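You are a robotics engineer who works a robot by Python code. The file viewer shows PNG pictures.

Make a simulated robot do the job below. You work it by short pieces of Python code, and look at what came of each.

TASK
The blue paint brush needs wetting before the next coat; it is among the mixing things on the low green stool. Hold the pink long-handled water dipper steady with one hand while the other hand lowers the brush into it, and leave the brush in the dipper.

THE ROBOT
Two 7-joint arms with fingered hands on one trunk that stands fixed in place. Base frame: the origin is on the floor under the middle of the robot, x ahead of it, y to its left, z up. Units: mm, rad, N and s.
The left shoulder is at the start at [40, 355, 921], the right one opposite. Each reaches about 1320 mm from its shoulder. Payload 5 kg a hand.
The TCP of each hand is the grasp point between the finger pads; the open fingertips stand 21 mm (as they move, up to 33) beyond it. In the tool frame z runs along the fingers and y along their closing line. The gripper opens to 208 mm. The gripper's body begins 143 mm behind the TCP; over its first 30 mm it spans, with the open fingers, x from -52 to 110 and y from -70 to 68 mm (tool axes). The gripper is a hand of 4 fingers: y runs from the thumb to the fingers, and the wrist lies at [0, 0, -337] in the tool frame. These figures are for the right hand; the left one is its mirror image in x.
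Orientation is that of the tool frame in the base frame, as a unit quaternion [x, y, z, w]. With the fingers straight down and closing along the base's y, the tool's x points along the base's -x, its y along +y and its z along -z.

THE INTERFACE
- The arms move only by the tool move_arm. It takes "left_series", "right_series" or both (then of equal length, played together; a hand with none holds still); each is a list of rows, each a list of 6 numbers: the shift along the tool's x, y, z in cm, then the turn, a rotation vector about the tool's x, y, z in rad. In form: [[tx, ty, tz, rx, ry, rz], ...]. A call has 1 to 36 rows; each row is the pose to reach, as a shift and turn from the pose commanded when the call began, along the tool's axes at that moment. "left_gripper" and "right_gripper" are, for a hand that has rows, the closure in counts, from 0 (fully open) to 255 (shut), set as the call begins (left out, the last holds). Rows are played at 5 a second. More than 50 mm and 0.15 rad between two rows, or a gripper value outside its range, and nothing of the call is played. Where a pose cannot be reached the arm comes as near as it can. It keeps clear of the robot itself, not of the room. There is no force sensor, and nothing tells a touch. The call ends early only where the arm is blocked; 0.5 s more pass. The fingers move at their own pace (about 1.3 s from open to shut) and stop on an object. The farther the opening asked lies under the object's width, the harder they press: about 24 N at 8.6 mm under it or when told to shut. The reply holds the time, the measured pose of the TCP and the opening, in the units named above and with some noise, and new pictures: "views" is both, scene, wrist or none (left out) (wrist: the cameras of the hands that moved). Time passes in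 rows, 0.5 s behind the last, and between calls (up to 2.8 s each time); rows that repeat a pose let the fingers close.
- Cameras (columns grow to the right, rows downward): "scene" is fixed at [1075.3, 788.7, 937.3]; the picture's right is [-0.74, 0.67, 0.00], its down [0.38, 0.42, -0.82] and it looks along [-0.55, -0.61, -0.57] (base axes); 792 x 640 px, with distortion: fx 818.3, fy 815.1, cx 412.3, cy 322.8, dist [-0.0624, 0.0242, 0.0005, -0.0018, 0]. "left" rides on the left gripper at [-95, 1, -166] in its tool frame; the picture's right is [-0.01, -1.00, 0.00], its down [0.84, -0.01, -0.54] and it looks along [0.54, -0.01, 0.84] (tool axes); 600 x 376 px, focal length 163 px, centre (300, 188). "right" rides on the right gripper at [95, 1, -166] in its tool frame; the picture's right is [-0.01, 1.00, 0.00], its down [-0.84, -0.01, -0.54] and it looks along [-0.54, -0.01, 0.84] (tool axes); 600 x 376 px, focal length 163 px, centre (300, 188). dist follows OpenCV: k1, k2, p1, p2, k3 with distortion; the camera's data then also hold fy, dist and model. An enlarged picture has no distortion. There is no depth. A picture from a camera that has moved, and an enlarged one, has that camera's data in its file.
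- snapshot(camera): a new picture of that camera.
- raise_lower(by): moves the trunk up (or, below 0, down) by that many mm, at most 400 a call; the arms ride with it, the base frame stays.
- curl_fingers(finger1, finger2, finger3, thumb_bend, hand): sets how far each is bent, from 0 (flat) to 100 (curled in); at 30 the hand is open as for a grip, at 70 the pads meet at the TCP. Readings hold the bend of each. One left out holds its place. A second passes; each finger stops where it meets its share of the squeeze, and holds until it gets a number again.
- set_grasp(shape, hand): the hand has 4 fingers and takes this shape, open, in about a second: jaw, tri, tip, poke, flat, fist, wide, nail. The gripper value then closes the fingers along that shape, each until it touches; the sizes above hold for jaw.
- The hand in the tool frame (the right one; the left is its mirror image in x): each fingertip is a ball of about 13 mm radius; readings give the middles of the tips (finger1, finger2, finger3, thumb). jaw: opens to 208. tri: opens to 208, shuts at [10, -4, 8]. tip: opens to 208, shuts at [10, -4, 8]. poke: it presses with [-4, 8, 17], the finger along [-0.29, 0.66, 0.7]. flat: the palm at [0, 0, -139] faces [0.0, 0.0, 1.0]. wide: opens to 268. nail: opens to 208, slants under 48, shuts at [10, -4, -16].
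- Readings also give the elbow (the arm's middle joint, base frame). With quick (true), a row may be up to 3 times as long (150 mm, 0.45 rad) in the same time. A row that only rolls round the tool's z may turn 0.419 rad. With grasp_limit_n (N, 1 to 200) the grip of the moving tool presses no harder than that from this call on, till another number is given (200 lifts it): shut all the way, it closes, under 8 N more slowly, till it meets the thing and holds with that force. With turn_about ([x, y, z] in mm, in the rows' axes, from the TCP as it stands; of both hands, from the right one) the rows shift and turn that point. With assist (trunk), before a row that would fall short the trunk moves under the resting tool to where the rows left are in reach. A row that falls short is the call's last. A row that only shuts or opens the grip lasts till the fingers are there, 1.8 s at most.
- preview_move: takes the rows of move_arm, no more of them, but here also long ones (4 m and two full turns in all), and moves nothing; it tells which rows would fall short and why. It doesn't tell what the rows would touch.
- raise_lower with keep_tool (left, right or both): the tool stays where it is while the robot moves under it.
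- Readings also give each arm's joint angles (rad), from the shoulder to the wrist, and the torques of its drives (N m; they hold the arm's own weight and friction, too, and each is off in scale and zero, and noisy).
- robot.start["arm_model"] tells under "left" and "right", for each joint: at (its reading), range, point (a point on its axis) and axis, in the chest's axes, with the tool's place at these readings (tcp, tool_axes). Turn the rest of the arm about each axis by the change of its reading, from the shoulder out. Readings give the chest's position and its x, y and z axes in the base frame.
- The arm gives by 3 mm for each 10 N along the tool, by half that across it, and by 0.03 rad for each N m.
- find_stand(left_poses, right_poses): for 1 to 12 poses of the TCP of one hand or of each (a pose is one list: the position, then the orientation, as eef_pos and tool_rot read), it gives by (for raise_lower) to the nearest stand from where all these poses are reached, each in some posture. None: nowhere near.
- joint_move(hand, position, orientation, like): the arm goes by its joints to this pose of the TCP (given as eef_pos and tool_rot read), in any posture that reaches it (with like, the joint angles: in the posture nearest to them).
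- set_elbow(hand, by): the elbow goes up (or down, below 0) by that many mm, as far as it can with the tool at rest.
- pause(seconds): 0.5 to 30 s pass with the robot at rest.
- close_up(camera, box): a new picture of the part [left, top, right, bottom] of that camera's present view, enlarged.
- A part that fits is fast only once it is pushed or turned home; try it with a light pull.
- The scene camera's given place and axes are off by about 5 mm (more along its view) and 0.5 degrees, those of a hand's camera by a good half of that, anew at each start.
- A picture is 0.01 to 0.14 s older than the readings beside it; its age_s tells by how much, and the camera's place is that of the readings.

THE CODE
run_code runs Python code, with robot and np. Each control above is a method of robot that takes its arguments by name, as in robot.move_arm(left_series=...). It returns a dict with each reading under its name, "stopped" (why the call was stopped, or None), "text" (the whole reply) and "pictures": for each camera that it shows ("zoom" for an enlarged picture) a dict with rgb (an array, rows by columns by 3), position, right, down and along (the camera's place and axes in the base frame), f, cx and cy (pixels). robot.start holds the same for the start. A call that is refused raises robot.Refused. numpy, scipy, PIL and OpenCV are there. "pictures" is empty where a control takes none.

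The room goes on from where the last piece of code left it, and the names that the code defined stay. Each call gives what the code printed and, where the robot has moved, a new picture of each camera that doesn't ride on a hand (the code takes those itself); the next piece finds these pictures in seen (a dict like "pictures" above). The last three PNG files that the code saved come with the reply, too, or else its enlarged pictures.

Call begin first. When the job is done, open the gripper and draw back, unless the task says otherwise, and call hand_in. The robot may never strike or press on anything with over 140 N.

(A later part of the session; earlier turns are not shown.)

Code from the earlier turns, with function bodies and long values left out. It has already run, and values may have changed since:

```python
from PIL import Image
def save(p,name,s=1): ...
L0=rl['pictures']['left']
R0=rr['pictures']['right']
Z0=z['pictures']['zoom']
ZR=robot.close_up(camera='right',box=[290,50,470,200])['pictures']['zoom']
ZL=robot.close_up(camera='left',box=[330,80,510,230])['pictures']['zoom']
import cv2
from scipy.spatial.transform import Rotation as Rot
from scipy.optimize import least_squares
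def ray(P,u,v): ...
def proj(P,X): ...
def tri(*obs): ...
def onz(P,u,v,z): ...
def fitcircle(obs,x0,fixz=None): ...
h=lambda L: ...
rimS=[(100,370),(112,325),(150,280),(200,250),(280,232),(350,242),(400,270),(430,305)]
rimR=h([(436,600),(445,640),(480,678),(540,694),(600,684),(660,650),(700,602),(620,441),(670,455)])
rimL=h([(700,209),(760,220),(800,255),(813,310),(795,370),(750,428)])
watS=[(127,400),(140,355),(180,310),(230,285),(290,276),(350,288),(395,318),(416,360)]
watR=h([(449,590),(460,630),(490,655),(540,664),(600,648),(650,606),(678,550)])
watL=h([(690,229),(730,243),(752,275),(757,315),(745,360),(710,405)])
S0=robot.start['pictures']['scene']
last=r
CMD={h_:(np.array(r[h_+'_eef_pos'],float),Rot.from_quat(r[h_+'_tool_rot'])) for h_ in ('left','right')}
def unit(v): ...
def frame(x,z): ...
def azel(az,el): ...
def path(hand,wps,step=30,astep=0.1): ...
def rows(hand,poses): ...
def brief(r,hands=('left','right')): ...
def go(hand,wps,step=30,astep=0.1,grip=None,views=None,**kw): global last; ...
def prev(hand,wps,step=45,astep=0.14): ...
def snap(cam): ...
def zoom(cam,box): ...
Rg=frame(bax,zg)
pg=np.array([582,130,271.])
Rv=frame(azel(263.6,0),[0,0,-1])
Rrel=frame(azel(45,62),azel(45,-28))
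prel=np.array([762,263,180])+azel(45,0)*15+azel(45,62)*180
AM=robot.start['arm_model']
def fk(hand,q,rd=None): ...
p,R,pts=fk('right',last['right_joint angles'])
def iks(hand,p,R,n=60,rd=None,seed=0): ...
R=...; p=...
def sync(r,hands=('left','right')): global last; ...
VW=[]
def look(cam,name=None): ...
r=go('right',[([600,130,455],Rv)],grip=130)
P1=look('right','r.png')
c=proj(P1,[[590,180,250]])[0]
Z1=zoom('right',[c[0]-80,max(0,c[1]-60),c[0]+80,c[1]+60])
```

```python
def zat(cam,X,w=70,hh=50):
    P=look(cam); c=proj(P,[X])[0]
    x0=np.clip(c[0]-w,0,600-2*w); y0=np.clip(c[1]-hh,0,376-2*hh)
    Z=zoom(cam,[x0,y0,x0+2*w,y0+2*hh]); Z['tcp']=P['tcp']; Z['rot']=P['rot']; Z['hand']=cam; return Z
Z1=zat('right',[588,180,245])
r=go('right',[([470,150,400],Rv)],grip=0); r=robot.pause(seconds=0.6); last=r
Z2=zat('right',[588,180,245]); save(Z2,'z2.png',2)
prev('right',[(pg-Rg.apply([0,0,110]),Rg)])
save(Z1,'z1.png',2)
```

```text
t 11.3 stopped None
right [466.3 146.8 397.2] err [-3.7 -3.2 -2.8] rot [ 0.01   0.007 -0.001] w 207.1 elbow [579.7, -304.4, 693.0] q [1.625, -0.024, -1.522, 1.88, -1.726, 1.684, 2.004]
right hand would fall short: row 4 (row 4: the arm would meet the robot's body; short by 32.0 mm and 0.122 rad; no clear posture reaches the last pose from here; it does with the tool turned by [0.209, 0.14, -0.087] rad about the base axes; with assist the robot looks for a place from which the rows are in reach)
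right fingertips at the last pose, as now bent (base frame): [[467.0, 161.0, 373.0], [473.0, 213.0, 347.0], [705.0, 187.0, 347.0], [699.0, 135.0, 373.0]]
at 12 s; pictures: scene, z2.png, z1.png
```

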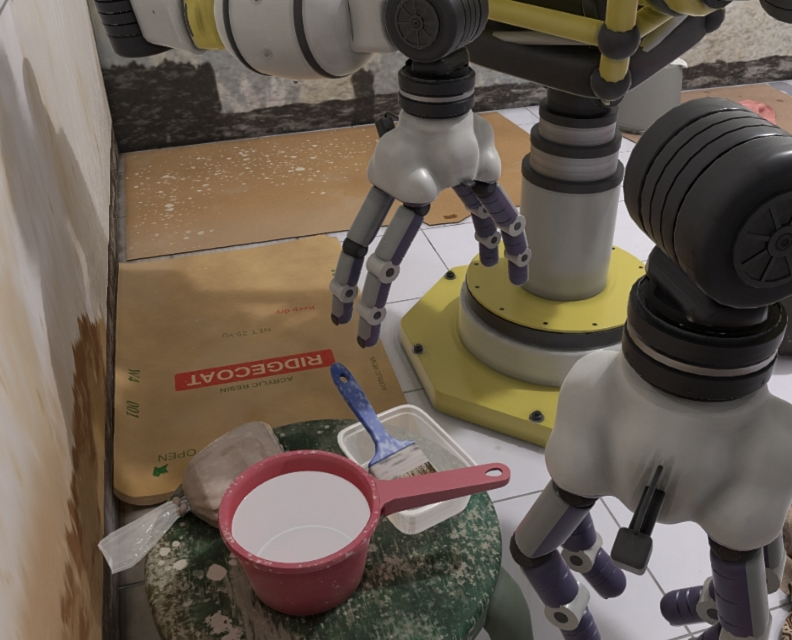

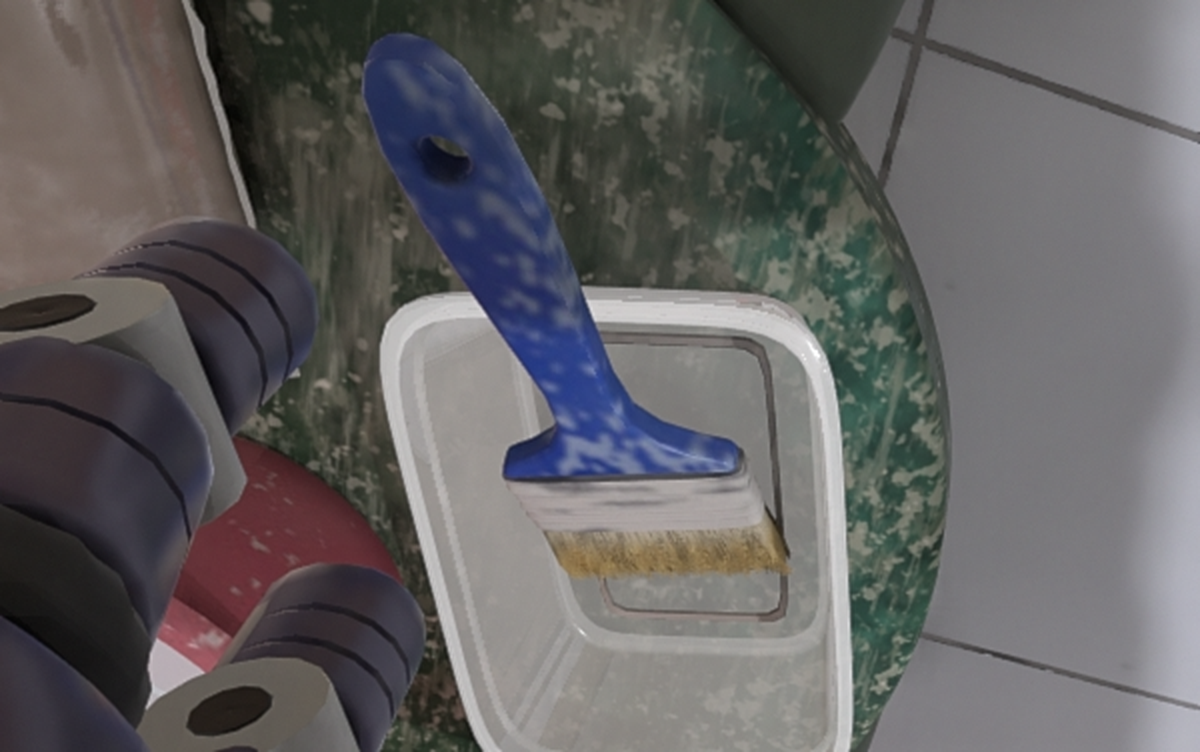

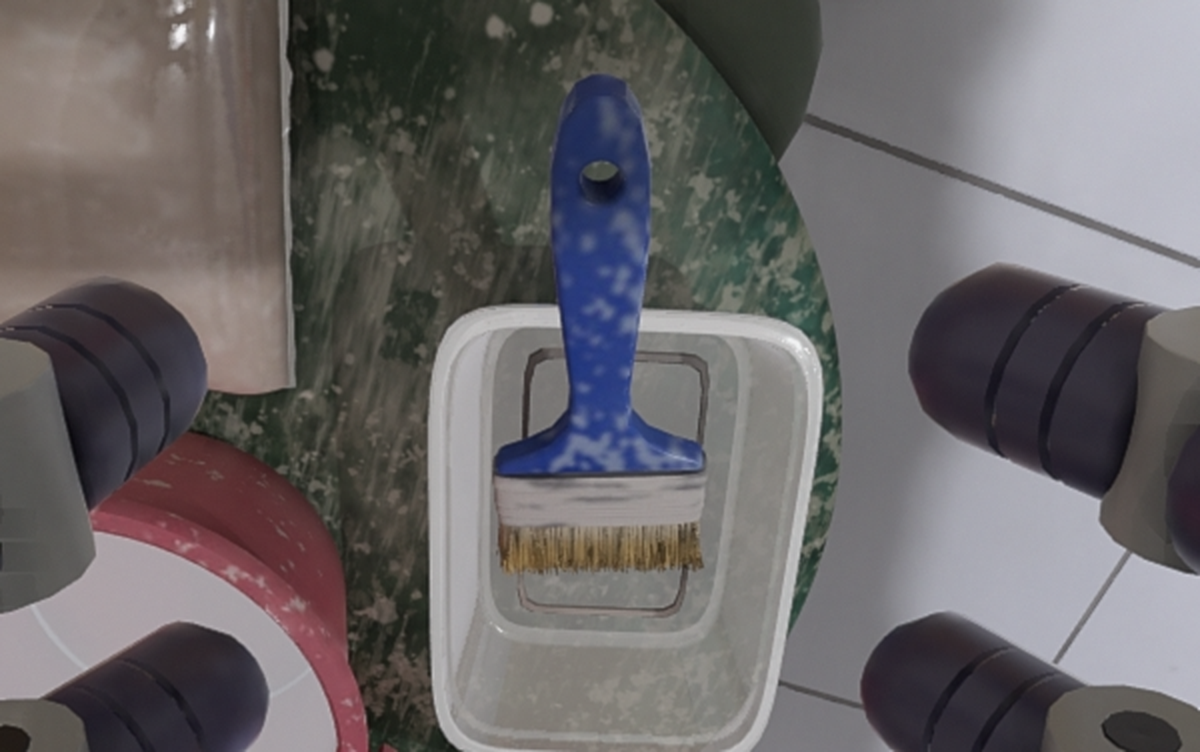

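```python
r=go('right',[([730,170,440],Rv)],grip=0); r=robot.pause(seconds=0.6); last=r
Z3=zat('right',[588,180,245]); save(Z3,'z3.png',2)
D3=zat('right',[720,290,280],w=80,hh=50); save(D3,'d3.png',2)
ZS=zoom('scene',[310,350,470,480]); save(ZS,'zs.png')
```

```text
t 14.1 stopped None
right [728.8 171.2 436.3] err [-1.2  1.2 -3.7] rot [-0.012  0.011 -0.001] w 207.1 elbow [579.3, -271.3, 738.6] q [1.712, -0.094, -1.463, 1.23, -1.679, 1.663, 1.424]
at 15 s; pictures: scene, z3.png, d3.png, zs.png
```

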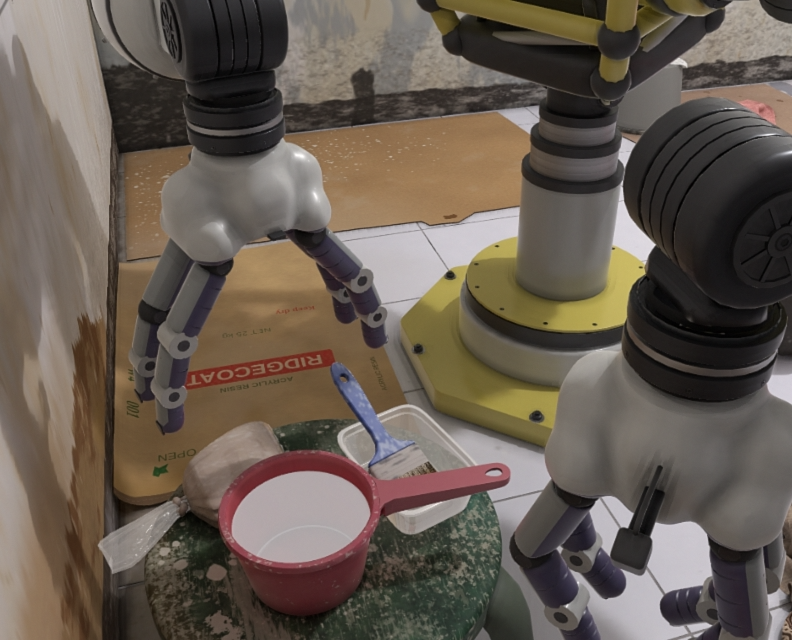

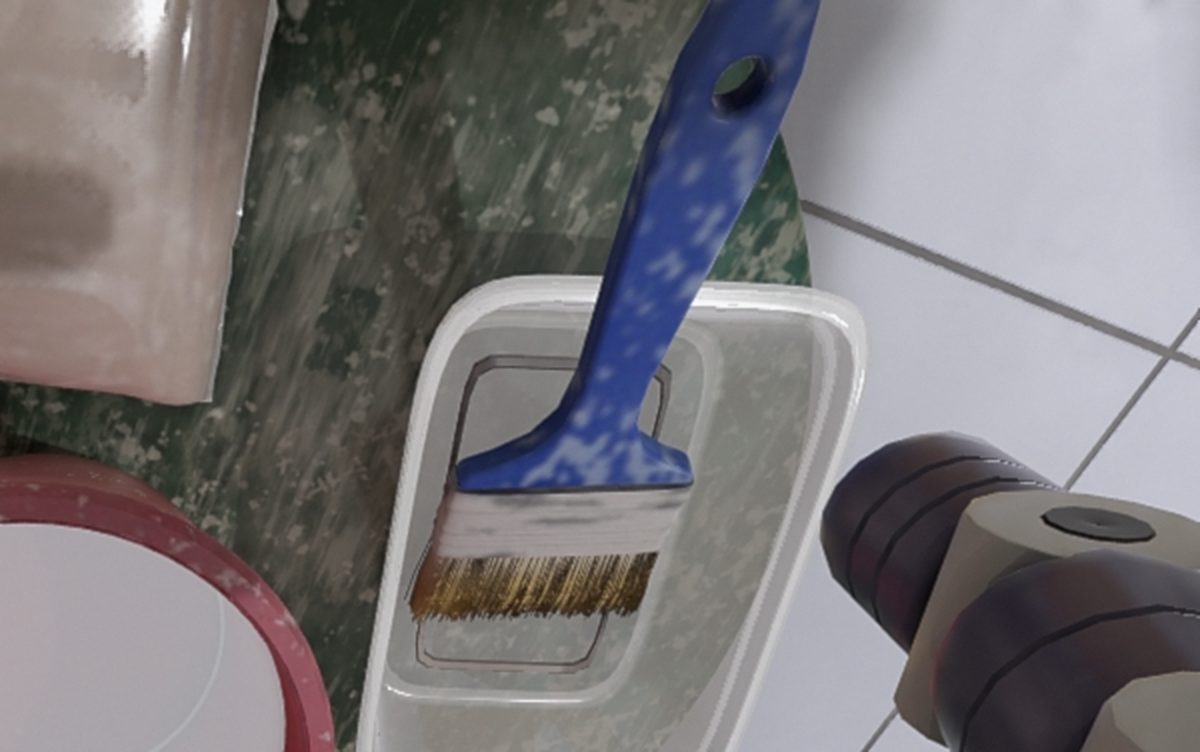

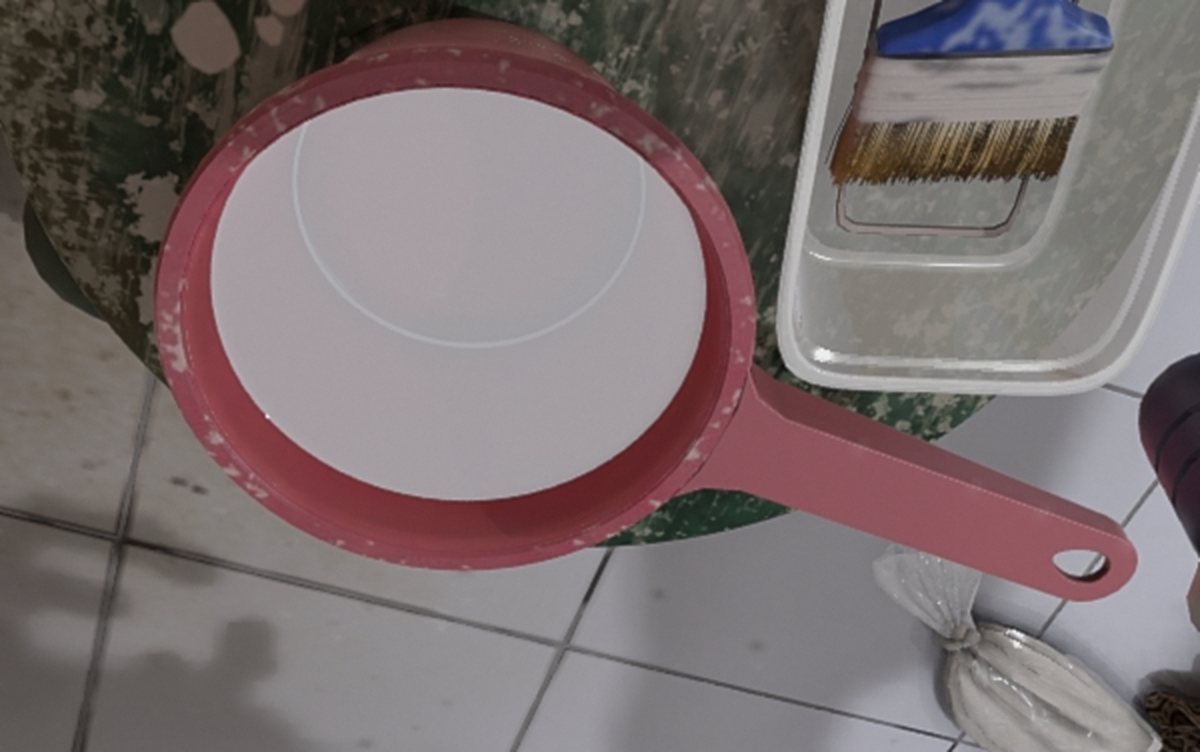

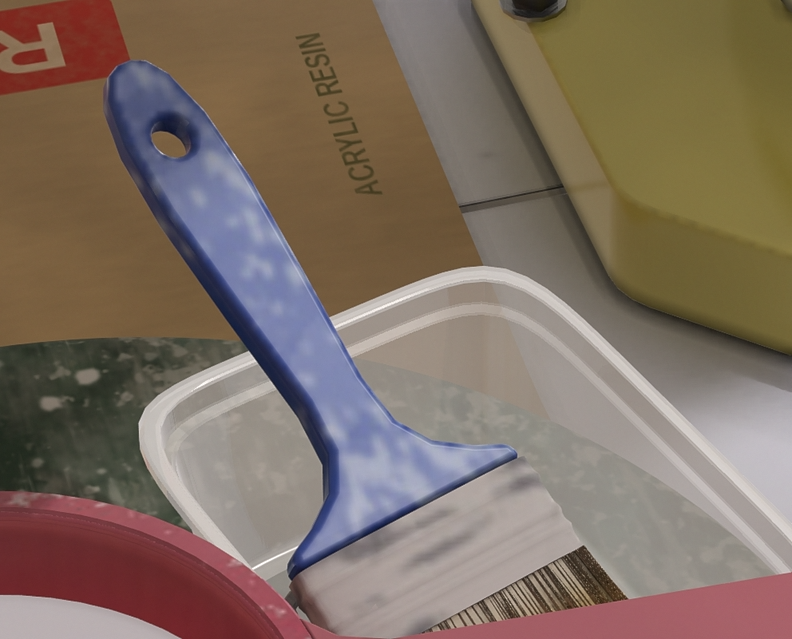

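```python
def T(*o): return tri(*[(P,u/2,v/2) for P,u,v in o])
hole=T((Z1,601,181),(Z2,445,159),(Z3,741,86),(ZR,498,168)); print('hole top',hole)
print('tip',T((Z1,601,76),(Z2,397,36),(ZR,462,140)))
A=T((Z1,705,471),(Z2,742,472),(Z3,693,484)); B=T((Z1,496,476),(Z2,505,480),(Z3,457,491)); print('shoulders',A,B)
A2=T((Z1,699,522),(Z2,762,524),(Z3,660,552)); B2=T((Z1,500,526),(Z2,544,530),(Z3,437,558)); print('ferrule',A2,B2)
A3=T((Z1,702,568),(Z2,788,572),(Z3,640,610)); B3=T((Z1,503,572),(Z2,572,578),(Z3,414,619)); print('bristle',A3,B3)
print('dipper hole',T((D3,1081,565),(ZR,941,332),(P1,638,455)))
rimD=h([(157,300),(170,390),(230,480),(330,545),(470,570),(600,542),(700,470),(750,360),(752,280),(720,190),(185,190)])
print('rim',fitcircle([(D3,rimD),(ZR,rimR)],[760,263,296,85]))
watD=h([(211,280),(225,360),(280,430),(370,485),(470,501),(570,480),(660,410),(706,300)])
print('water',fitcircle([(D3,watD),(ZR,watR)],[760,263,276,70]))
botD=h([(293,180),(305,240),(350,300),(410,336),(475,346),(550,330),(615,275),(644,190)])
botR=h([(600,468),(607,510),(585,560),(545,590),(500,599),(460,587)])
print('bottom',fitcircle([(D3,botD),(ZR,botR)],[760,263,186,55]))
```

```text
hole top (array([582.922, 106.641, 299.076]), [0.9, 0.4, 0.8, 1.9])
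tip (array([579.289,  81.384, 309.496]), [2.2, 0.7, 1.8])
shoulders (array([558.001, 215.955, 242.353]), [0.8, 0.3, 0.5]) (array([627.843, 209.032, 243.586]), [0.7, 0.2, 0.6])
ferrule (array([560.298, 241.437, 230.021]), [0.8, 0.6, 0.3]) (array([630.331, 235.487, 228.609]), [1.1, 0.6, 0.6])
bristle (array([559.681, 266.84 , 218.562]), [0.8, 0.4, 0.4]) (array([634.205, 262.408, 214.566]), [0.5, 0.3, 0.3])
dipper hole (array([574.141, 362.103, 305.284]), [0.2, 1.5, 1.3])
rim (array([760.541, 263.018, 295.005,  87.144]), array([ 0.2,  1.2,  1.1,  0.5, -0.6, -0.6, -0.1, -0.8,  0.1,  1.4,  1.3,
       -1.3, -1.1, -0.8, -0.8, -0.3,  0.3,  0.1,  0.1,  0.1]))
water (array([760.37 , 259.561, 280.287,  73.033]), array([ 1.4,  2. ,  0.3,  0. , -0.3, -0.4, -0.7,  1.5, -2. , -0.2, -0.2,
       -0.7, -0.4, -1. ,  0.8]))
bottom (array([761.383, 262.411, 192.553,  63.471]), array([ 0.4,  0.2, -0.6, -0.4, -0.8, -0.5, -0.8,  0.2,  0.5,  0.3,  1.2,
        0.8, -0.2, -0.5]))
at 15 s; pictures: none, as the robot has not moved
```

```python
def ortho(P,z,x0=450,x1=1000,y0=-20,y1=500,s=1.5):
    xs=np.arange(x0,x1,1/s); ys=np.arange(y0,y1,1/s)
    X,Y=np.meshgrid(xs,ys); W=np.stack([X.ravel(),Y.ravel(),np.full(X.size,z)],1)
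    uv=proj(P,W).reshape(*X.shape,2).astype(np.float32)
    uv[((W-P['position'])@P['along']).reshape(X.shape)<1]=-10
    return cv2.remap(np.asarray(P['rgb']).astype(np.uint8),uv[...,0]-0.5,uv[...,1]-0.5,cv2.INTER_CUBIC),uv
ZSa=zoom('scene',[130,400,330,640]); ZSb=zoom('scene',[320,440,520,640])
ZL2=zat('left',[700,260,250],w=80,hh=50); save(ZL2,'zl2.png',2)
ims=[ortho(P,185)[0] for P in (ZR,Z1,Z2,Z3,D3,Z0)]
Image.fromarray(np.vstack([np.hstack(ims[:3]),np.hstack(ims[3:])])).resize((1650,1040)).save('o.png')
```

```text
at 15 s; pictures: zl2.png, o.png
```

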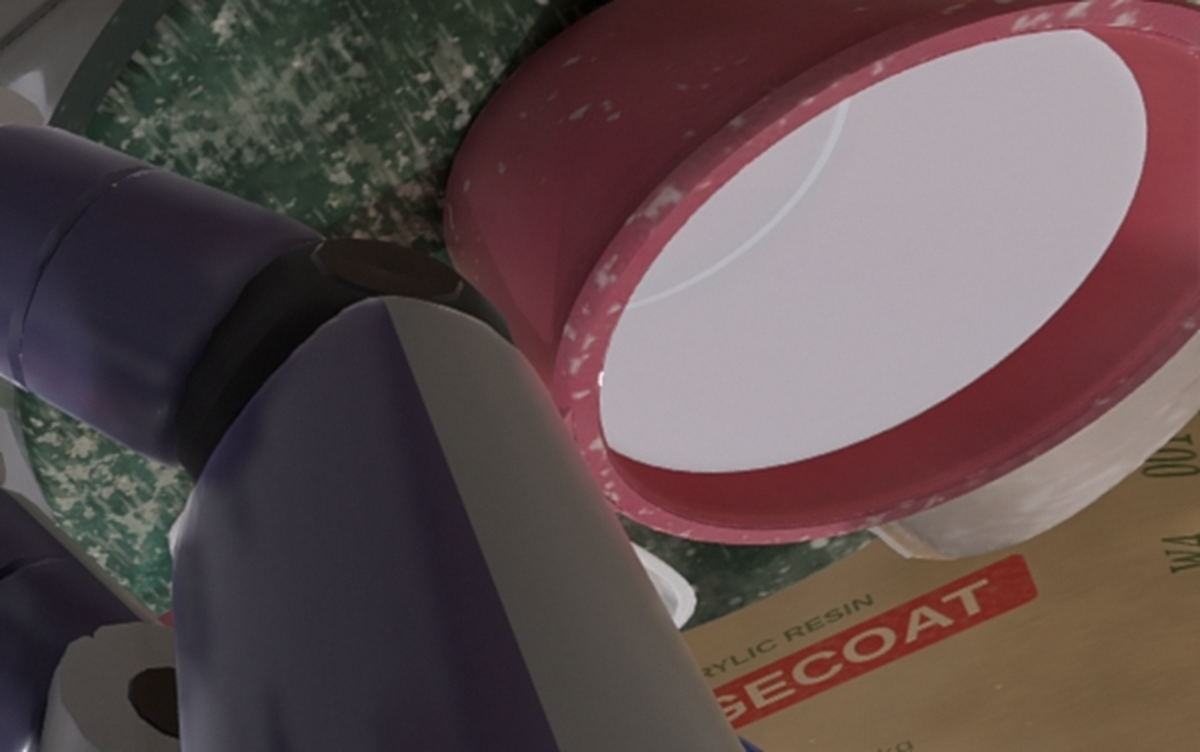

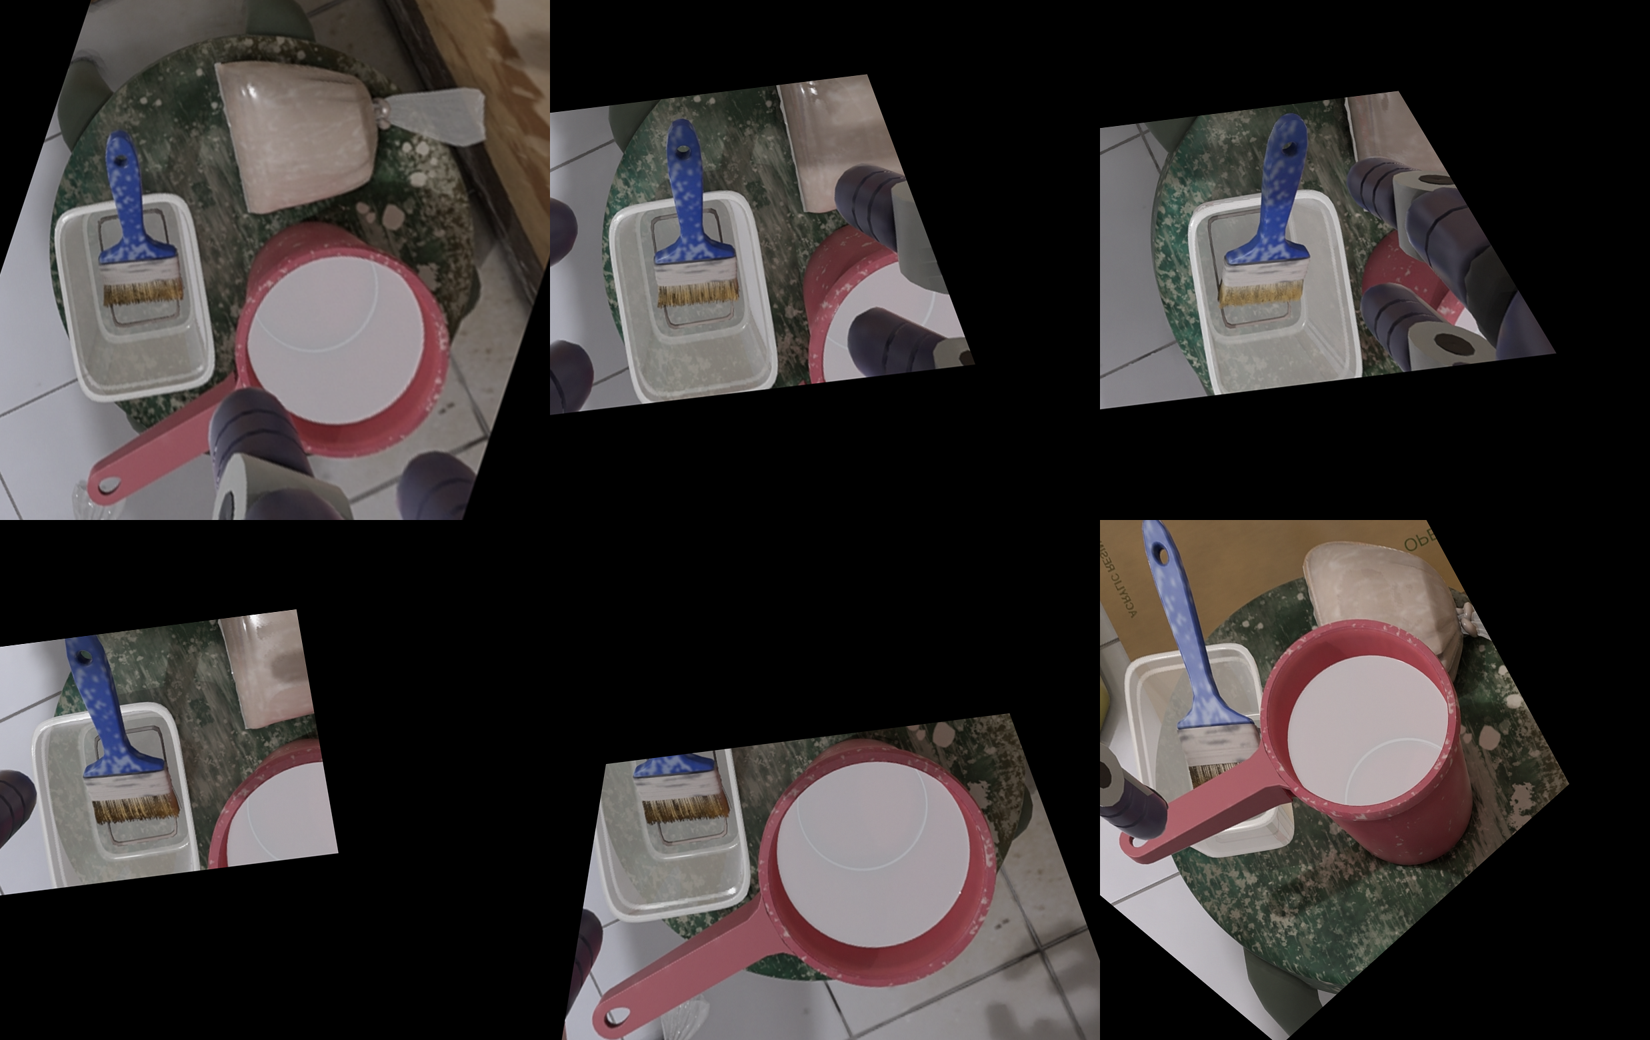

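```python
for P in (ZR,R0): P['hand']='right'; P['tcp']=np.array(robot.start['right_eef_pos']); P['rot']=Rot.from_quat(robot.start['right_tool_rot'])
for P in (ZL,L0): P['hand']='left'; P['tcp']=np.array(robot.start['left_eef_pos']); P['rot']=Rot.from_quat(robot.start['left_tool_rot'])
for P in (Z0,ZS,ZSa,ZSb,S0): P['hand']='scene'
def matches(Ps,z,box,s,maxd,patch=14,thr=0.8,mask=None):
    O=[ortho(P,z,*box,s=s) for P in Ps]
    G=[cv2.GaussianBlur(cv2.cvtColor(o[0],cv2.COLOR_RGB2GRAY),(0,0),1.2).astype(np.float32) for o in O]
    V=[(o[1][...,0]>2)&(o[1][...,0]<P['rgb'].shape[1]-2)&(o[1][...,1]>2)&(o[1][...,1]<P['rgb'].shape[0]-2) for o,P in zip(O,Ps)]
    out=[]; m=int(maxd*s)
    for i in range(len(Ps)):
        pts=cv2.goodFeaturesToTrack(G[i],400,0.002,14,mask=cv2.erode(V[i].astype(np.uint8),np.ones((2*patch+3,)*2,np.uint8)),blockSize=9)
        if pts is None: continue
        for j in range(i+1,len(Ps)):
            if np.linalg.norm(Ps[i]['position']-Ps[j]['position'])<20: continue
            for x,y in pts[:,0].astype(int):
                if min(x,y)<patch+m or x>=G[i].shape[1]-patch-m or y>=G[i].shape[0]-patch-m: continue
                if mask and not mask(box[0]+x/s,box[2]+y/s,O[i][0][y-patch:y+patch+1,x-patch:x+patch+1]): continue
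                t=G[i][y-patch:y+patch+1,x-patch:x+patch+1]
                ev=cv2.cornerEigenValsAndVecs(t,patch*2-1,3)[patch,patch,:2]
                if ev.min()<0.15*ev.max(): continue
                R_=cv2.matchTemplate(G[j][y-patch-m:y+patch+m+1,x-patch-m:x+patch+m+1],t,cv2.TM_CCOEFF_NORMED)
                _,mv,_,(a,b)=cv2.minMaxLoc(R_)
                if mv<thr or a in(0,2*m) or b in(0,2*m): continue
                da=0.5*(R_[b,a-1]-R_[b,a+1])/(R_[b,a-1]-2*mv+R_[b,a+1]); db=0.5*(R_[b-1,a]-R_[b+1,a])/(R_[b-1,a]-2*mv+R_[b+1,a])
                x2,y2=x+a-m+da,y+b-m+db
                if not V[j][int(y2)-patch:int(y2)+patch,int(x2)-patch:int(x2)+patch].all(): continue
                out.append((Ps[i],proj(Ps[i],[box[0]+x/s,box[2]+y/s,z])[0],Ps[j],proj(Ps[j],[box[0]+x2/s,box[2]+y2/s,z])[0],z,(i,j),((x2-x)/s,(y2-y)/s)))
    return out
def stoolmask(x,y,p):
    m=p.reshape(-1,3).astype(float).mean(0); return np.hypot(x-711,y-226)<200 and m[0]<m[1]+12 and m[2]<m[1] and m.mean()<120
Ps=[ZR,Z1,Z2,Z3,D3,Z0,ZS,ZSa,ZSb,ZL,ZL2]
M1=matches(Ps,185,(450,1000,-40,500),1.5,16,patch=16,thr=0.85,mask=stoolmask)
from collections import defaultdict
def summ(M):
    d=defaultdict(list)
    for m in M: d[m[5]].append(m[6])
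    for k,v in d.items(): print(k,len(v),np.median(v,0),np.std(v,0))
summ(M1)
Pw=[R0,L0,S0]+VW
M0=matches(Pw,0,(-100,1200,-500,1300),0.35,50,patch=12,thr=0.88,mask=lambda x,y,p: p.reshape(-1,3).min(0).mean()>70)
print([p['hand'] for p in Pw]); summ(M0)
```

```text
(0, 1) 56 [ 4.508 -0.357] [0.758 0.942]
(0, 2) 10 [11.846 -0.712] [1.993 1.871]
(0, 3) 47 [-2.138 -3.243] [2.769 1.149]
(0, 4) 39 [ 0.281 -2.551] [3.646 0.702]
(0, 5) 38 [-3.968  0.319] [4.894 4.559]
(0, 6) 4 [2.188 3.297] [0.255 0.137]
(0, 7) 46 [-4.237  1.047] [3.307 4.136]
(0, 8) 4 [ 0.054 -5.079] [4.681 3.943]
(0, 9) 34 [ -3.012 -13.55 ] [1.355 1.679]
(1, 2) 21 [ 6.839 -0.678] [5.528 1.052]
(1, 3) 45 [-6.288 -2.374] [1.451 0.269]
(1, 4) 12 [-6.222 -2.641] [2.564 0.389]
(1, 5) 8 [-5.645 -3.686] [1.837 4.262]
(1, 6) 2 [-2.144  4.218] [0.228 0.375]
(1, 7) 5 [-2.426  4.611] [0.4   0.374]
(1, 8) 5 [-5.941 -4.28 ] [0.252 0.579]
(1, 9) 4 [ -5.678 -15.217] [2.463 0.916]
(1, 10) 1 [ 3.306 -2.81 ] [0. 0.]
(2, 3) 14 [-13.08   -1.641] [2.286 2.972]
(2, 4) 2 [-9.002  3.866] [4.395 5.945]
(2, 5) 1 [-13.854  -5.146] [0. 0.]
(2, 6) 1 [-5.288 -0.809] [0. 0.]
(2, 8) 2 [-9.589 -3.034] [4.31  2.194]
(2, 9) 2 [ 0.854 -1.29 ] [ 7.123 12.61 ]
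(3, 5) 3 [-4.472  0.017] [5.819 8.919]
(3, 6) 1 [3.938 6.173] [0. 0.]
(3, 7) 2 [-3.129 -4.565] [ 7.001 10.765]
(3, 8) 2 [-7.31  -7.795] [2.785 7.75 ]
(3, 10) 2 [9.158 0.974] [0.379 4.228]
(4, 5) 17 [-5.22   2.588] [2.007 4.33 ]
(4, 7) 22 [-5.683  2.67 ] [0.726 0.704]
(4, 8) 2 [-4.105 -0.076] [4.224 0.054]
(4, 9) 22 [ -4.073 -11.253] [2.107 3.101]
(5, 9) 142 [  0.413 -10.777] [1.61  2.436]
(5, 10) 36 [ -0.386 -13.641] [2.71  2.755]
(7, 9) 51 [  1.481 -13.392] [1.687 3.325]
(7, 10) 10 [  0.045 -14.28 ] [3.393 0.441]
(8, 9) 125 [  0.338 -10.685] [1.531 0.871]
(8, 10) 39 [ -0.354 -13.556] [1.719 2.648]
(9, 10) 42 [-1.184 -2.771] [0.498 0.346]
['right', 'left', 'scene', 'right', 'left', 'right', 'right', 'right', 'right', 'right', 'left']
(0, 1) 5 [4.658 1.989] [2.711 1.101]
(0, 3) 4 [-0.573 -3.64 ] [15.52   4.082]
(0, 5) 6 [3.518 0.127] [13.963  9.784]
(0, 6) 6 [3.578 0.164] [14.085  9.881]
(0, 7) 3 [ 3.637 -2.323] [1.53 1.34]
(0, 8) 4 [-0.384 -2.558] [2.396 2.921]
(0, 9) 3 [ 0.174 -1.344] [2.692 1.684]
(1, 2) 5 [ 0.465 11.215] [2.43  3.752]
(1, 3) 4 [-16.702  -1.981] [11.655  3.472]
(1, 4) 15 [-3.176 -0.668] [12.683  4.732]
(1, 5) 6 [-2.328 -1.006] [12.528 21.718]
(1, 6) 6 [-2.275 -0.795] [12.532 21.597]
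(1, 7) 5 [-4.8   -5.373] [ 7.055 16.624]
(1, 8) 8 [-1.686 -4.471] [ 6.98 14.5 ]
(1, 9) 8 [-1.251 -4.433] [ 7.059 14.747]
(1, 10) 15 [-1.146 -1.202] [12.848  4.373]
(2, 4) 3 [ -1.351 -10.372] [2.734 2.724]
(2, 7) 1 [ -9.011 -19.052] [0. 0.]
(2, 8) 1 [ -9.548 -18.501] [0. 0.]
(2, 9) 1 [ -9.523 -18.509] [0. 0.]
(2, 10) 3 [ -1.8 -11.6] [2.921 2.398]
(3, 4) 6 [4.355 2.67 ] [3.766 1.583]
(3, 5) 14 [5.251 4.268] [11.312 15.321]
(3, 6) 13 [4.555 3.938] [11.658 15.818]
(3, 7) 13 [4.659 2.536] [2.478 3.629]
(3, 8) 11 [3.912 1.997] [11.774 12.99 ]
(3, 9) 12 [4.095 2.317] [11.36  12.568]
(3, 10) 7 [5.028 4.604] [4.012 1.383]
(4, 5) 8 [2.06  1.661] [ 6.078 12.994]
(4, 6) 8 [2.109 1.82 ] [ 6.038 12.849]
(4, 7) 6 [-1.3    1.238] [4.002 5.189]
(4, 8) 14 [-1.922 -1.768] [12.972  8.666]
(4, 9) 13 [-3.15 -2.73] [13.467  8.987]
(5, 7) 19 [-0.028 -2.318] [12.952  7.336]
(5, 8) 20 [-1.722 -3.813] [2.183 1.522]
(5, 9) 20 [-1.668 -3.503] [2.251 1.687]
(5, 10) 9 [-0.036 -2.208] [1.765 2.378]
(6, 7) 17 [ 0.015 -1.701] [13.787  7.688]
(6, 8) 19 [-1.674 -3.838] [2.89  1.667]
(6, 9) 18 [-1.26  -3.814] [2.628 1.79 ]
(6, 10) 9 [-0.021 -1.972] [1.835 2.16 ]
(7, 8) 17 [-0.525 -0.61 ] [ 2.465 10.293]
(7, 9) 16 [-0.615 -0.58 ] [1.417 1.602]
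(7, 10) 9 [2.334 0.647] [ 4.7  10.51]
(8, 10) 9 [0.454 2.769] [4.498 2.001]
(9, 10) 9 [0.616 3.01 ] [4.957 1.926]
at 15 s; pictures: none, as the robot has not moved
```

```python
IDX={'right':0,'left':1,'scene':2}
CAL=np.zeros(19)
def cor(P,cal=None):
    cal=CAL if cal is None else cal
    k=IDX[P['hand']]*6; C=np.stack([P['right'],P['down'],P['along']],1)
    Q=dict(P); Q['position']=P['position']+C@cal[k:k+3]
    C2=C@Rot.from_rotvec(cal[k+3:k+6]).as_matrix(); Q['right'],Q['down'],Q['along']=C2.T
    return Q
def prep(M):
    out=[]
    for Pa,ua,Pb,ub,z,_,_ in M:
        row=[]
        for P,u in ((Pa,ua),(Pb,ub)):
            C=np.stack([P['right'],P['down'],P['along']],1); row+= [IDX[P['hand']],P['position'],C,np.linalg.solve(C,ray(P,*u)[1])]
        out.append(row+[z])
    return [np.array(c) for c in zip(*out)]
def ba(M,prn=True):
    D=prep(M)
    def res(x):
        t=x[:18].reshape(3,6)[:,:3]; Rm=Rot.from_rotvec(x[:18].reshape(3,6)[:,3:]).as_matrix()
        z=np.where(D[8]>0,185+x[18],0); Xs=[]
        for k in (0,4):
            i,o,C,d=D[k:k+4]
            o=o+np.einsum('nij,nj->ni',C,t[i]); dd=np.einsum('nij,njk,nk->ni',C,Rm[i],d)
            Xs.append(o+dd*((z-o[:,2])/dd[:,2])[:,None])
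        e=(Xs[0]-Xs[1])[:,:2]/np.where(D[8]>0,1.0,2.5)[:,None]
        pr=x[:18]/np.r_[[3]*3,[.005]*3,[3]*3,[.005]*3,[5,5,10],[.009]*3]
        return np.r_[e.ravel(),pr]
    x=np.zeros(19)
    for fs in (5,2,1):
        s=least_squares(res,x,loss='cauchy',f_scale=fs,x_scale=np.r_[[1,1,1,.002,.002,.002]*3,1]); x=s.x
    e=np.linalg.norm(s.fun[:-18].reshape(-1,2),axis=1)
    if prn: print(x[:18].reshape(3,6)*[1,1,1,57.3,57.3,57.3],'stool z',185+x[18],'med err',np.median(e[D[8]>0]),np.median(e[D[8]==0]))
    return x
CAL=ba(M1+M0)
def T(*o): return tri(*[(cor(P),u/(1 if P['hand']=='scene' else 2),v/(1 if P['hand']=='scene' else 2)) for P,u,v in o])
hole=T((Z1,601,181),(Z2,445,159),(Z3,741,86),(ZR,498,168),(ZS,174,135)); print('hole top',hole)
print('tip',T((Z1,601,76),(Z2,397,36),(ZR,462,140),(ZS,130,62)))
A=T((Z1,705,471),(Z2,742,472),(Z3,693,484),(ZS,518,457)); B=T((Z1,496,476),(Z2,505,480),(Z3,457,491),(ZS,292,578)); print('shoulders',A,B)
A2=T((Z1,699,522),(Z2,762,524),(Z3,660,552),(ZS,583,546)); B2=T((Z1,500,526),(Z2,544,530),(Z3,437,558)); print('ferrule',A2,B2)
A3=T((Z1,702,568),(Z2,788,572),(Z3,640,610)); B3=T((Z1,503,572),(Z2,572,578),(Z3,414,619)); print('bristle',A3,B3)
print('dipper hole',T((D3,1081,565),(ZR,941,332),(P1,638,455),(Z0,683,280),(ZL,297,577)))
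print('rim',fitcircle([(cor(D3),rimD),(cor(ZR),rimR),(cor(Z0),rimS),(cor(ZL),rimL)],[760,263,296,85]))
print('water',fitcircle([(cor(D3),watD),(cor(ZR),watR),(cor(Z0),watS),(cor(ZL),watL)],[760,263,276,70]))
print('bottom',fitcircle([(cor(D3),botD),(cor(ZR),botR),(cor(Z0),[(182,458),(210,420),(255,397),(300,391),(350,400),(378,417)])],[760,263,186,55]))
```

```text
[[-0.325  1.57   2.721  0.112  0.062  0.139]
 [ 1.684  1.232 -3.081 -0.265  0.037  0.209]
 [-1.074 -8.332  4.3    0.282 -0.14   0.493]] stool z 202.29208864017653 med err 0.22865952624472263 1.2936409734696577
hole top (array([583.217, 108.72 , 297.504]), [0.7, 0.2, 0.5, 0.9, 0.5])
tip (array([579.549,  83.943, 305.988]), [1.9, 0.7, 0.5, 1.7])
shoulders (array([558.458, 217.109, 242.266]), [0.9, 1.2, 0.2, 1.3]) (array([628.295, 210.807, 241.745]), [0.8, 0.7, 0.6, 1.6])
ferrule (array([560.517, 242.572, 230.004]), [0.8, 1.2, 0.5, 0.6]) (array([630.325, 237.529, 226.709]), [1.1, 0.7, 0.5])
bristle (array([559.709, 268.917, 216.882]), [0.8, 0.6, 0.2]) (array([634.212, 264.426, 212.606]), [0.5, 0.4, 0.3])
dipper hole (array([575.208, 362.548, 305.807]), [0.5, 0.5, 1.2, 2.1, 1.1])
rim (array([759.208, 256.92 , 305.733,  84.221]), array([-0.9,  0.1,  0.3,  0.1, -0.7, -0.5, -0. , -0.9, -0.4,  0.6, -0.1,
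       -0.3, -0.2, -0.2, -0.3,  0.1,  0.7,  0.6,  0.9,  0.8, -1.1, -0.4,
       -0.1,  0.4,  0.7, -0.3, -1.2, -0.2,  1.3,  0.1, -0.3,  0.5,  0.9,
        0.1]))
water (array([759.687, 256.647, 285.735,  72.068]), array([ 0.2,  1.2, -0.2, -0.1, -0.2, -0.2, -0.7,  1. , -1.6,  0.4,  0.4,
       -0.1,  0. , -0.9,  0.4,  0. , -0.7, -0.2,  0. , -0. , -0.5,  0.1,
        0.7, -0.2,  0.4, -0.4, -0. ,  1.4, -0.1]))
bottom (array([759.087, 256.526, 207.815,  60.958]), array([ 0.6,  0.4, -0.4, -0.2, -0.7, -0.6, -1.1, -0.3,  0.4, -0.2,  0.6,
        0.6,  0.2,  0.7, -2. ,  0.1,  0.1, -0.3,  0.8,  1.4]))
at 15 s; pictures: none, as the robot has not moved
```

```python
ht=hole[0]; sh=(A[0]+B[0])/2; bax=unit(ht-sh)
wv=unit(B[0]-A[0]); wv=unit(wv-bax*(wv@bax)); nb=np.cross(bax,wv); print('bax',bax,'w',wv,'n',nb)
def onplane(P,u,v,p0,n):
    o,d=ray(cor(P),u,v); return o+d*((p0-o)@n)/(d@n)
def bco(X): return np.array([(X-ht)@bax,(X-ht)@wv,(X-ht)@nb])
print('outline on plane 5 below top')
for uv in [(601,74),(575,85),(628,85),(558,130),(645,130),(552,180),(651,180),(553,240),(650,240),(559,300),(644,300),(566,360),(635,360),(569,405),(632,405),(503,572),(702,568)]:
    print(uv,bco(onplane(Z1,uv[0]/2,uv[1]/2,ht-5*nb,nb)))
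print('hole bottom',bco(T((Z1,600,169),(Z2,452,141),(Z3,729,68),(ZS,166,149))[0]))
print('tub',T((Z1,640,310),(Z2,700,294),(Z3,640,279)), T((Z1,812,335),(Z2,812,338),(Z3,860,305),(ZS,490,268)))
for nm,uv in dict(red=(1120,480),red2=(1030,475),dark=(1130,270)).items(): print(nm,onz(cor(P1),uv[0]/2,uv[1]/2,0))
Rg=frame(bax,-nb); pg=ht-5.5*nb-bax*20+nb*8
print(pg)
P7=lambda p,R: list(map(float,p))+list(map(float,R.as_quat()))
for back in (0,30,60,100):
    print(back,robot.find_stand(right_poses=[P7(pg+nb*back,Rg)])['text'])
```

```text
bax [-0.085 -0.881  0.465] w [ 0.995 -0.098 -0.003] n [0.048 0.462 0.885]
outline on plane 5 below top
(601, 74) [26.001  0.605 -5.   ]
(575, 85) [23.263  6.737 -5.   ]
(628, 85) [22.891 -5.812 -5.   ]
(558, 130) [10.898 11.04  -5.   ]
(645, 130) [ 10.257 -10.323  -5.   ]
(552, 180) [-4.057 12.911 -5.   ]
(651, 180) [ -4.828 -12.442  -5.   ]
(553, 240) [-23.857  13.168  -5.   ]
(650, 240) [-24.668 -13.022  -5.   ]
(559, 300) [-45.976  12.028  -5.   ]
(644, 300) [-46.742 -12.241  -5.   ]
(566, 360) [-70.802  10.446  -5.   ]
(635, 360) [-71.475 -10.455  -5.   ]
(569, 405) [-91.48   9.84  -5.  ]
(632, 405) [-92.135 -10.157  -5.   ]
(503, 572) [-188.229   36.716   -5.   ]
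(702, 568) [-188.107  -39.884   -5.   ]
hole bottom [-0.651  0.718 -6.133]
tub (array([569.032, 169.519, 209.592]), [5.7, 4.8, 5.5]) (array([525.562, 170.022, 257.021]), [0.7, 2.9, 2.3, 1.2])
red [-751.529  932.544    0.   ]
red2 [-493.968  881.082    0.   ]
dark [-365.933  311.525    0.   ]
[585.039 127.502 290.422]
0 by: -100.0
30 by: None
60 by: None
100 by: None
at 15 s; pictures: scene
```

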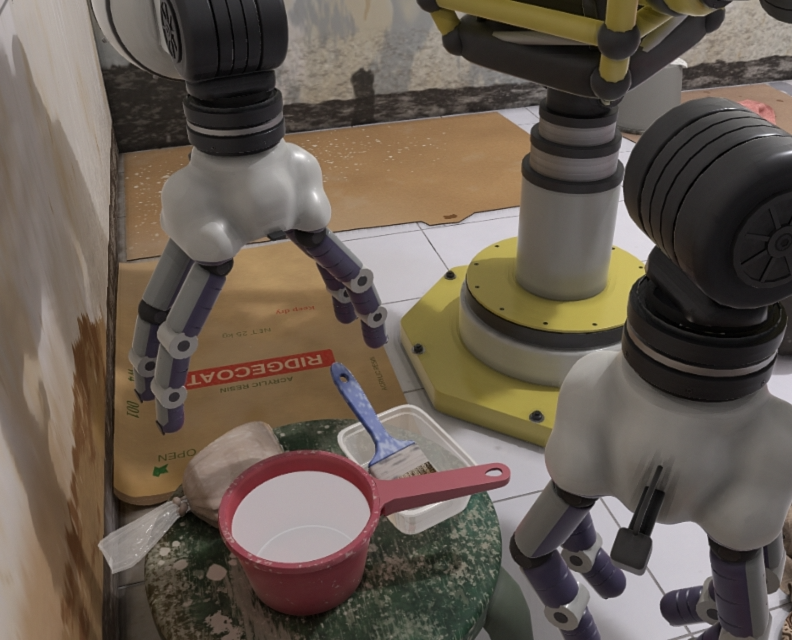

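```python
DC=np.array([759.3,256.7,0]); dh=np.array([575.2,362.5,305.8]); hd=unit((dh-DC)*[1,1,0]); hs=np.array([-hd[1],hd[0],0]); print(hd,hs)
def holdpose(s,lean,sign=1,zc=299):
    z=-(np.cos(np.radians(lean))*np.array([0,0,1.])+np.sin(np.radians(lean))*hs)
    return DC+hd*s+[0,0,zc]-8*z, frame(sign*hd,z)
for lean in (0,10,20,30,40):
    for sign in (1,-1):
        p,R=holdpose(160,lean,sign)
        print(lean,sign,robot.find_stand(right_poses=[P7(p,R)])['text'],robot.find_stand(right_poses=[P7(p,R),P7(p-R.apply([0,0,60]),R)])['text'])
RgL=frame(-bax,-nb)
print('left grasp',robot.find_stand(left_poses=[P7(pg,RgL),P7(pg+nb*100,RgL)])['text'])
for az in (250,260,270):
    ax=azel(az,63); n_=azel(az+180,27); p=DC+[0,0,208]+azel(az,0)*15+ax*168+8*n_
    print(az,robot.find_stand(left_poses=[P7(p,frame(-ax,-n_)),P7(p+[0,0,130],frame(-ax,-n_))])['text'])
```

```text
[-0.867  0.498  0.   ] [-0.498 -0.867  0.   ]
0 1 by: None by: None
0 -1 by: None by: None
10 1 by: -100.0 by: -100.0
10 -1 by: -100.0 by: -100.0
20 1 by: 0.0 by: 0.0
20 -1 by: 0.0 by: 0.0
30 1 by: 0.0 by: 0.0
30 -1 by: 0.0 by: 0.0
40 1 by: 0.0 by: 0.0
40 -1 by: 0.0 by: 0.0
left grasp by: 0.0
250 by: 0.0
260 by: 0.0
270 by: 0.0
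at 15 s; pictures: scene
```

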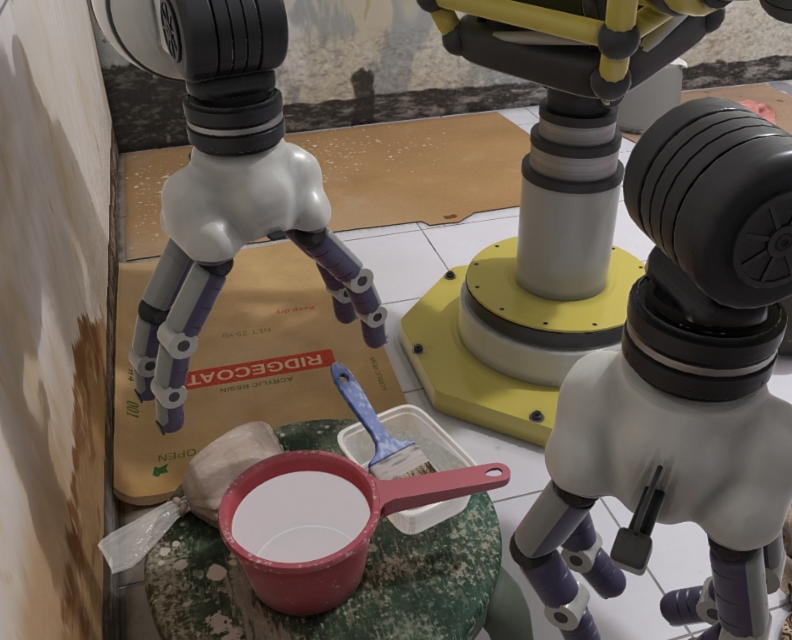

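```python
W=np.array([onz(cor(S0),*uv,0) for uv in [(120,160),(118,300),(117,560),(116,630)]]+[onz(cor(R0),uv[0]/2,uv[1]/2,0) for uv in [(240,0),(510,250),(790,490)]])
wk=np.polyfit(W[:,1],W[:,0],1); print(wk, W[:,0]-np.polyval(wk,W[:,1]))
def wall(p): return (np.polyval(wk,p[1])-p[0])/np.hypot(1,wk[0])
ZH=zoom('scene',[370,440,520,540]); save(ZH,'zh.png')
for p in ([620,80,430],[560,0,400]):
    r=go('right',[(p,Rv)],grip=110); print('elbow-wall',wall(r['right_elbow']))
prev('left',[(pg+nb*130+[0,60,40],RgL),(pg+nb*100,RgL),(pg,RgL)])
```

```text
[  0.478 908.662] [-5.71  -1.049  2.597  4.919 -3.48  12.689 -9.966]
t 16.1 stopped None
right [620.4  77.6 428.5] err [ 0.4 -2.4 -1.5] rot [ 0.011 -0.001 -0.001] w 132.7 elbow [584.5, -390.2, 717.6] q [1.676, 0.141, -1.468, 1.731, -1.688, 1.674, 1.688]
elbow-wall 124.01083369967145
t 17.5 stopped None
right [560.2  -0.7 398.8] err [ 0.2 -0.7 -1.2] rot [ 0.008 -0.    -0.001] w 118.1 elbow [568.0, -470.2, 697.3] q [1.627, 0.302, -1.491, 1.988, -1.716, 1.663, 1.784]
elbow-wall 104.36793193056467
every row is in reach
left fingertips at the last pose, as now bent (base frame): [[609.0, 97.0, 297.0], [614.0, 148.0, 270.0], [562.0, 153.0, 270.0], [556.0, 102.0, 296.0]]
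at 18 s; pictures: scene, zh.png
```

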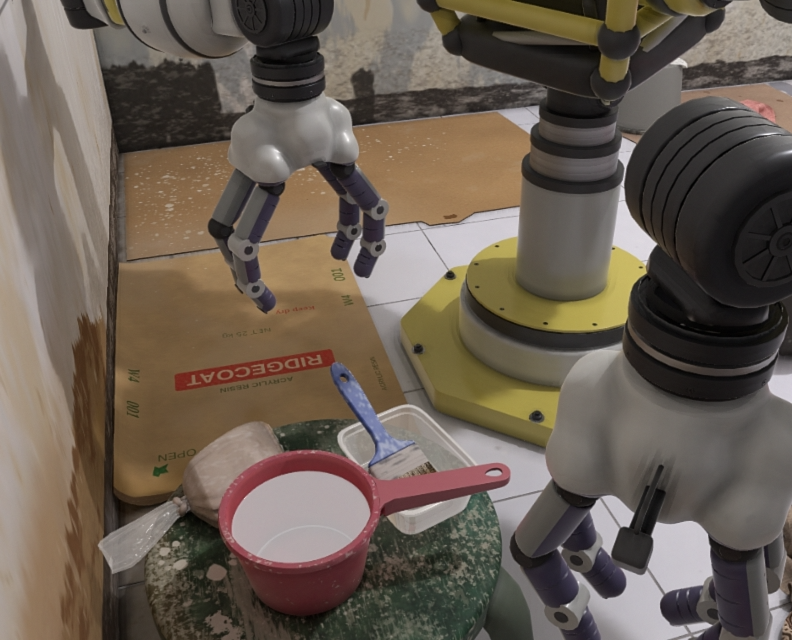

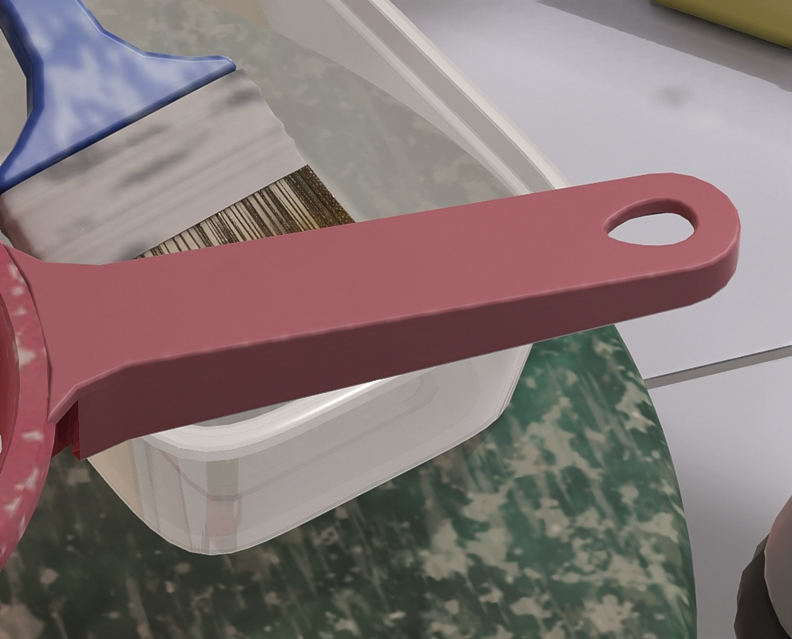

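```python
ZH['hand']='scene'
print(proj(cor(S0),[last['right_elbow']]))
r=robot.set_elbow(hand='right',by=-60); last=r; brief(r,('right',)); print('elbow-wall',wall(r['right_elbow']))
def hco(X): return np.array([(X-DC)@hd,(X-DC)@hs,X[2]])
up=np.array([0,0,1.])
for uv in [(110,265),(350,225),(640,176),(125,364),(400,318),(690,269),(740,222),(608,232),(697,220)]: print('top',uv,hco(onplane(ZH,*uv,dh,up)))
for uv in [(782,417),(1090,529),(735,489),(1060,597),(1137,562)]: print('topD',uv,hco(onplane(D3,uv[0]/2,uv[1]/2,dh,up)))
for uv in [(130,438),(400,374),(690,304)]: print('low edge',uv,hco(onplane(ZH,*uv,DC-13*hs,hs)))
pL=CMD['left'][0]
r=go('left',[([680,520,480],CMD['left'][1]),(pg+nb*130+[0,60,40],RgL),(pg+nb*90,RgL)],grip=170,step=30,astep=0.1)
r=robot.pause(seconds=0.5); last=r; brief(r,('left',))
Y1=zat('left',[586,150,270],w=80,hh=50); save(Y1,'y1.png',2)
save(VW[-1],'l.png',2)
```

```text
[[ 94.028 -17.246]]
t 18.6 stopped None
right [560.6  -0.6 399.2] err [ 0.6 -0.6 -0.8] rot [ 0.003  0.005 -0.003] w 118.1 elbow [554.8, -458.8, 631.9] q [1.489, 0.279, -1.351, 1.979, -1.796, 1.81, 1.752]
elbow-wall 121.19537197376826
top (110, 265) [100.312  15.507 305.8  ]
top (350, 225) [151.052  15.689 305.8  ]
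top (640, 176) [213.809  16.105 305.8  ]
top (125, 364) [ 97.921 -12.101 305.8  ]
top (400, 318) [154.611 -12.165 305.8  ]
top (690, 269) [215.849 -12.102 305.8  ]
top (740, 222) [230.018  -1.503 305.8  ]
top (608, 232) [202.548   1.813 305.8  ]
top (697, 220) [221.519   1.04  305.8  ]
topD (782, 417) [ 96.685  13.612 305.8  ]
topD (1090, 529) [205.426  13.182 305.8  ]
topD (735, 489) [ 96.44  -15.254 305.8  ]
topD (1060, 597) [213.763 -14.014 305.8  ]
topD (1137, 562) [227.342   7.729 305.8  ]
low edge (130, 438) [ 98.333 -13.    285.417]
low edge (400, 374) [154.628 -13.    290.594]
low edge (690, 304) [216.069 -13.    296.614]
t 24.9 stopped None
left [589.6 171.5 369.7] err [ 0.212  2.394 -0.41 ] rot [0.001 0.007 0.   ] w 69.1 elbow [366.4, 719.0, 564.5] q [1.101, 0.85, -0.979, 2.129, -1.677, 1.419, -2.128]
t 25.4 stopped None
left [589.7 171.8 369.7] err [ 0.312  2.694 -0.41 ] rot [-0.004  0.003 -0.   ] w 69.1 elbow [362.7, 721.9, 567.1] q [1.1, 0.852, -0.977, 2.131, -1.677, 1.414, -2.129]
at 25 s; pictures: scene, y1.png, l.png
```

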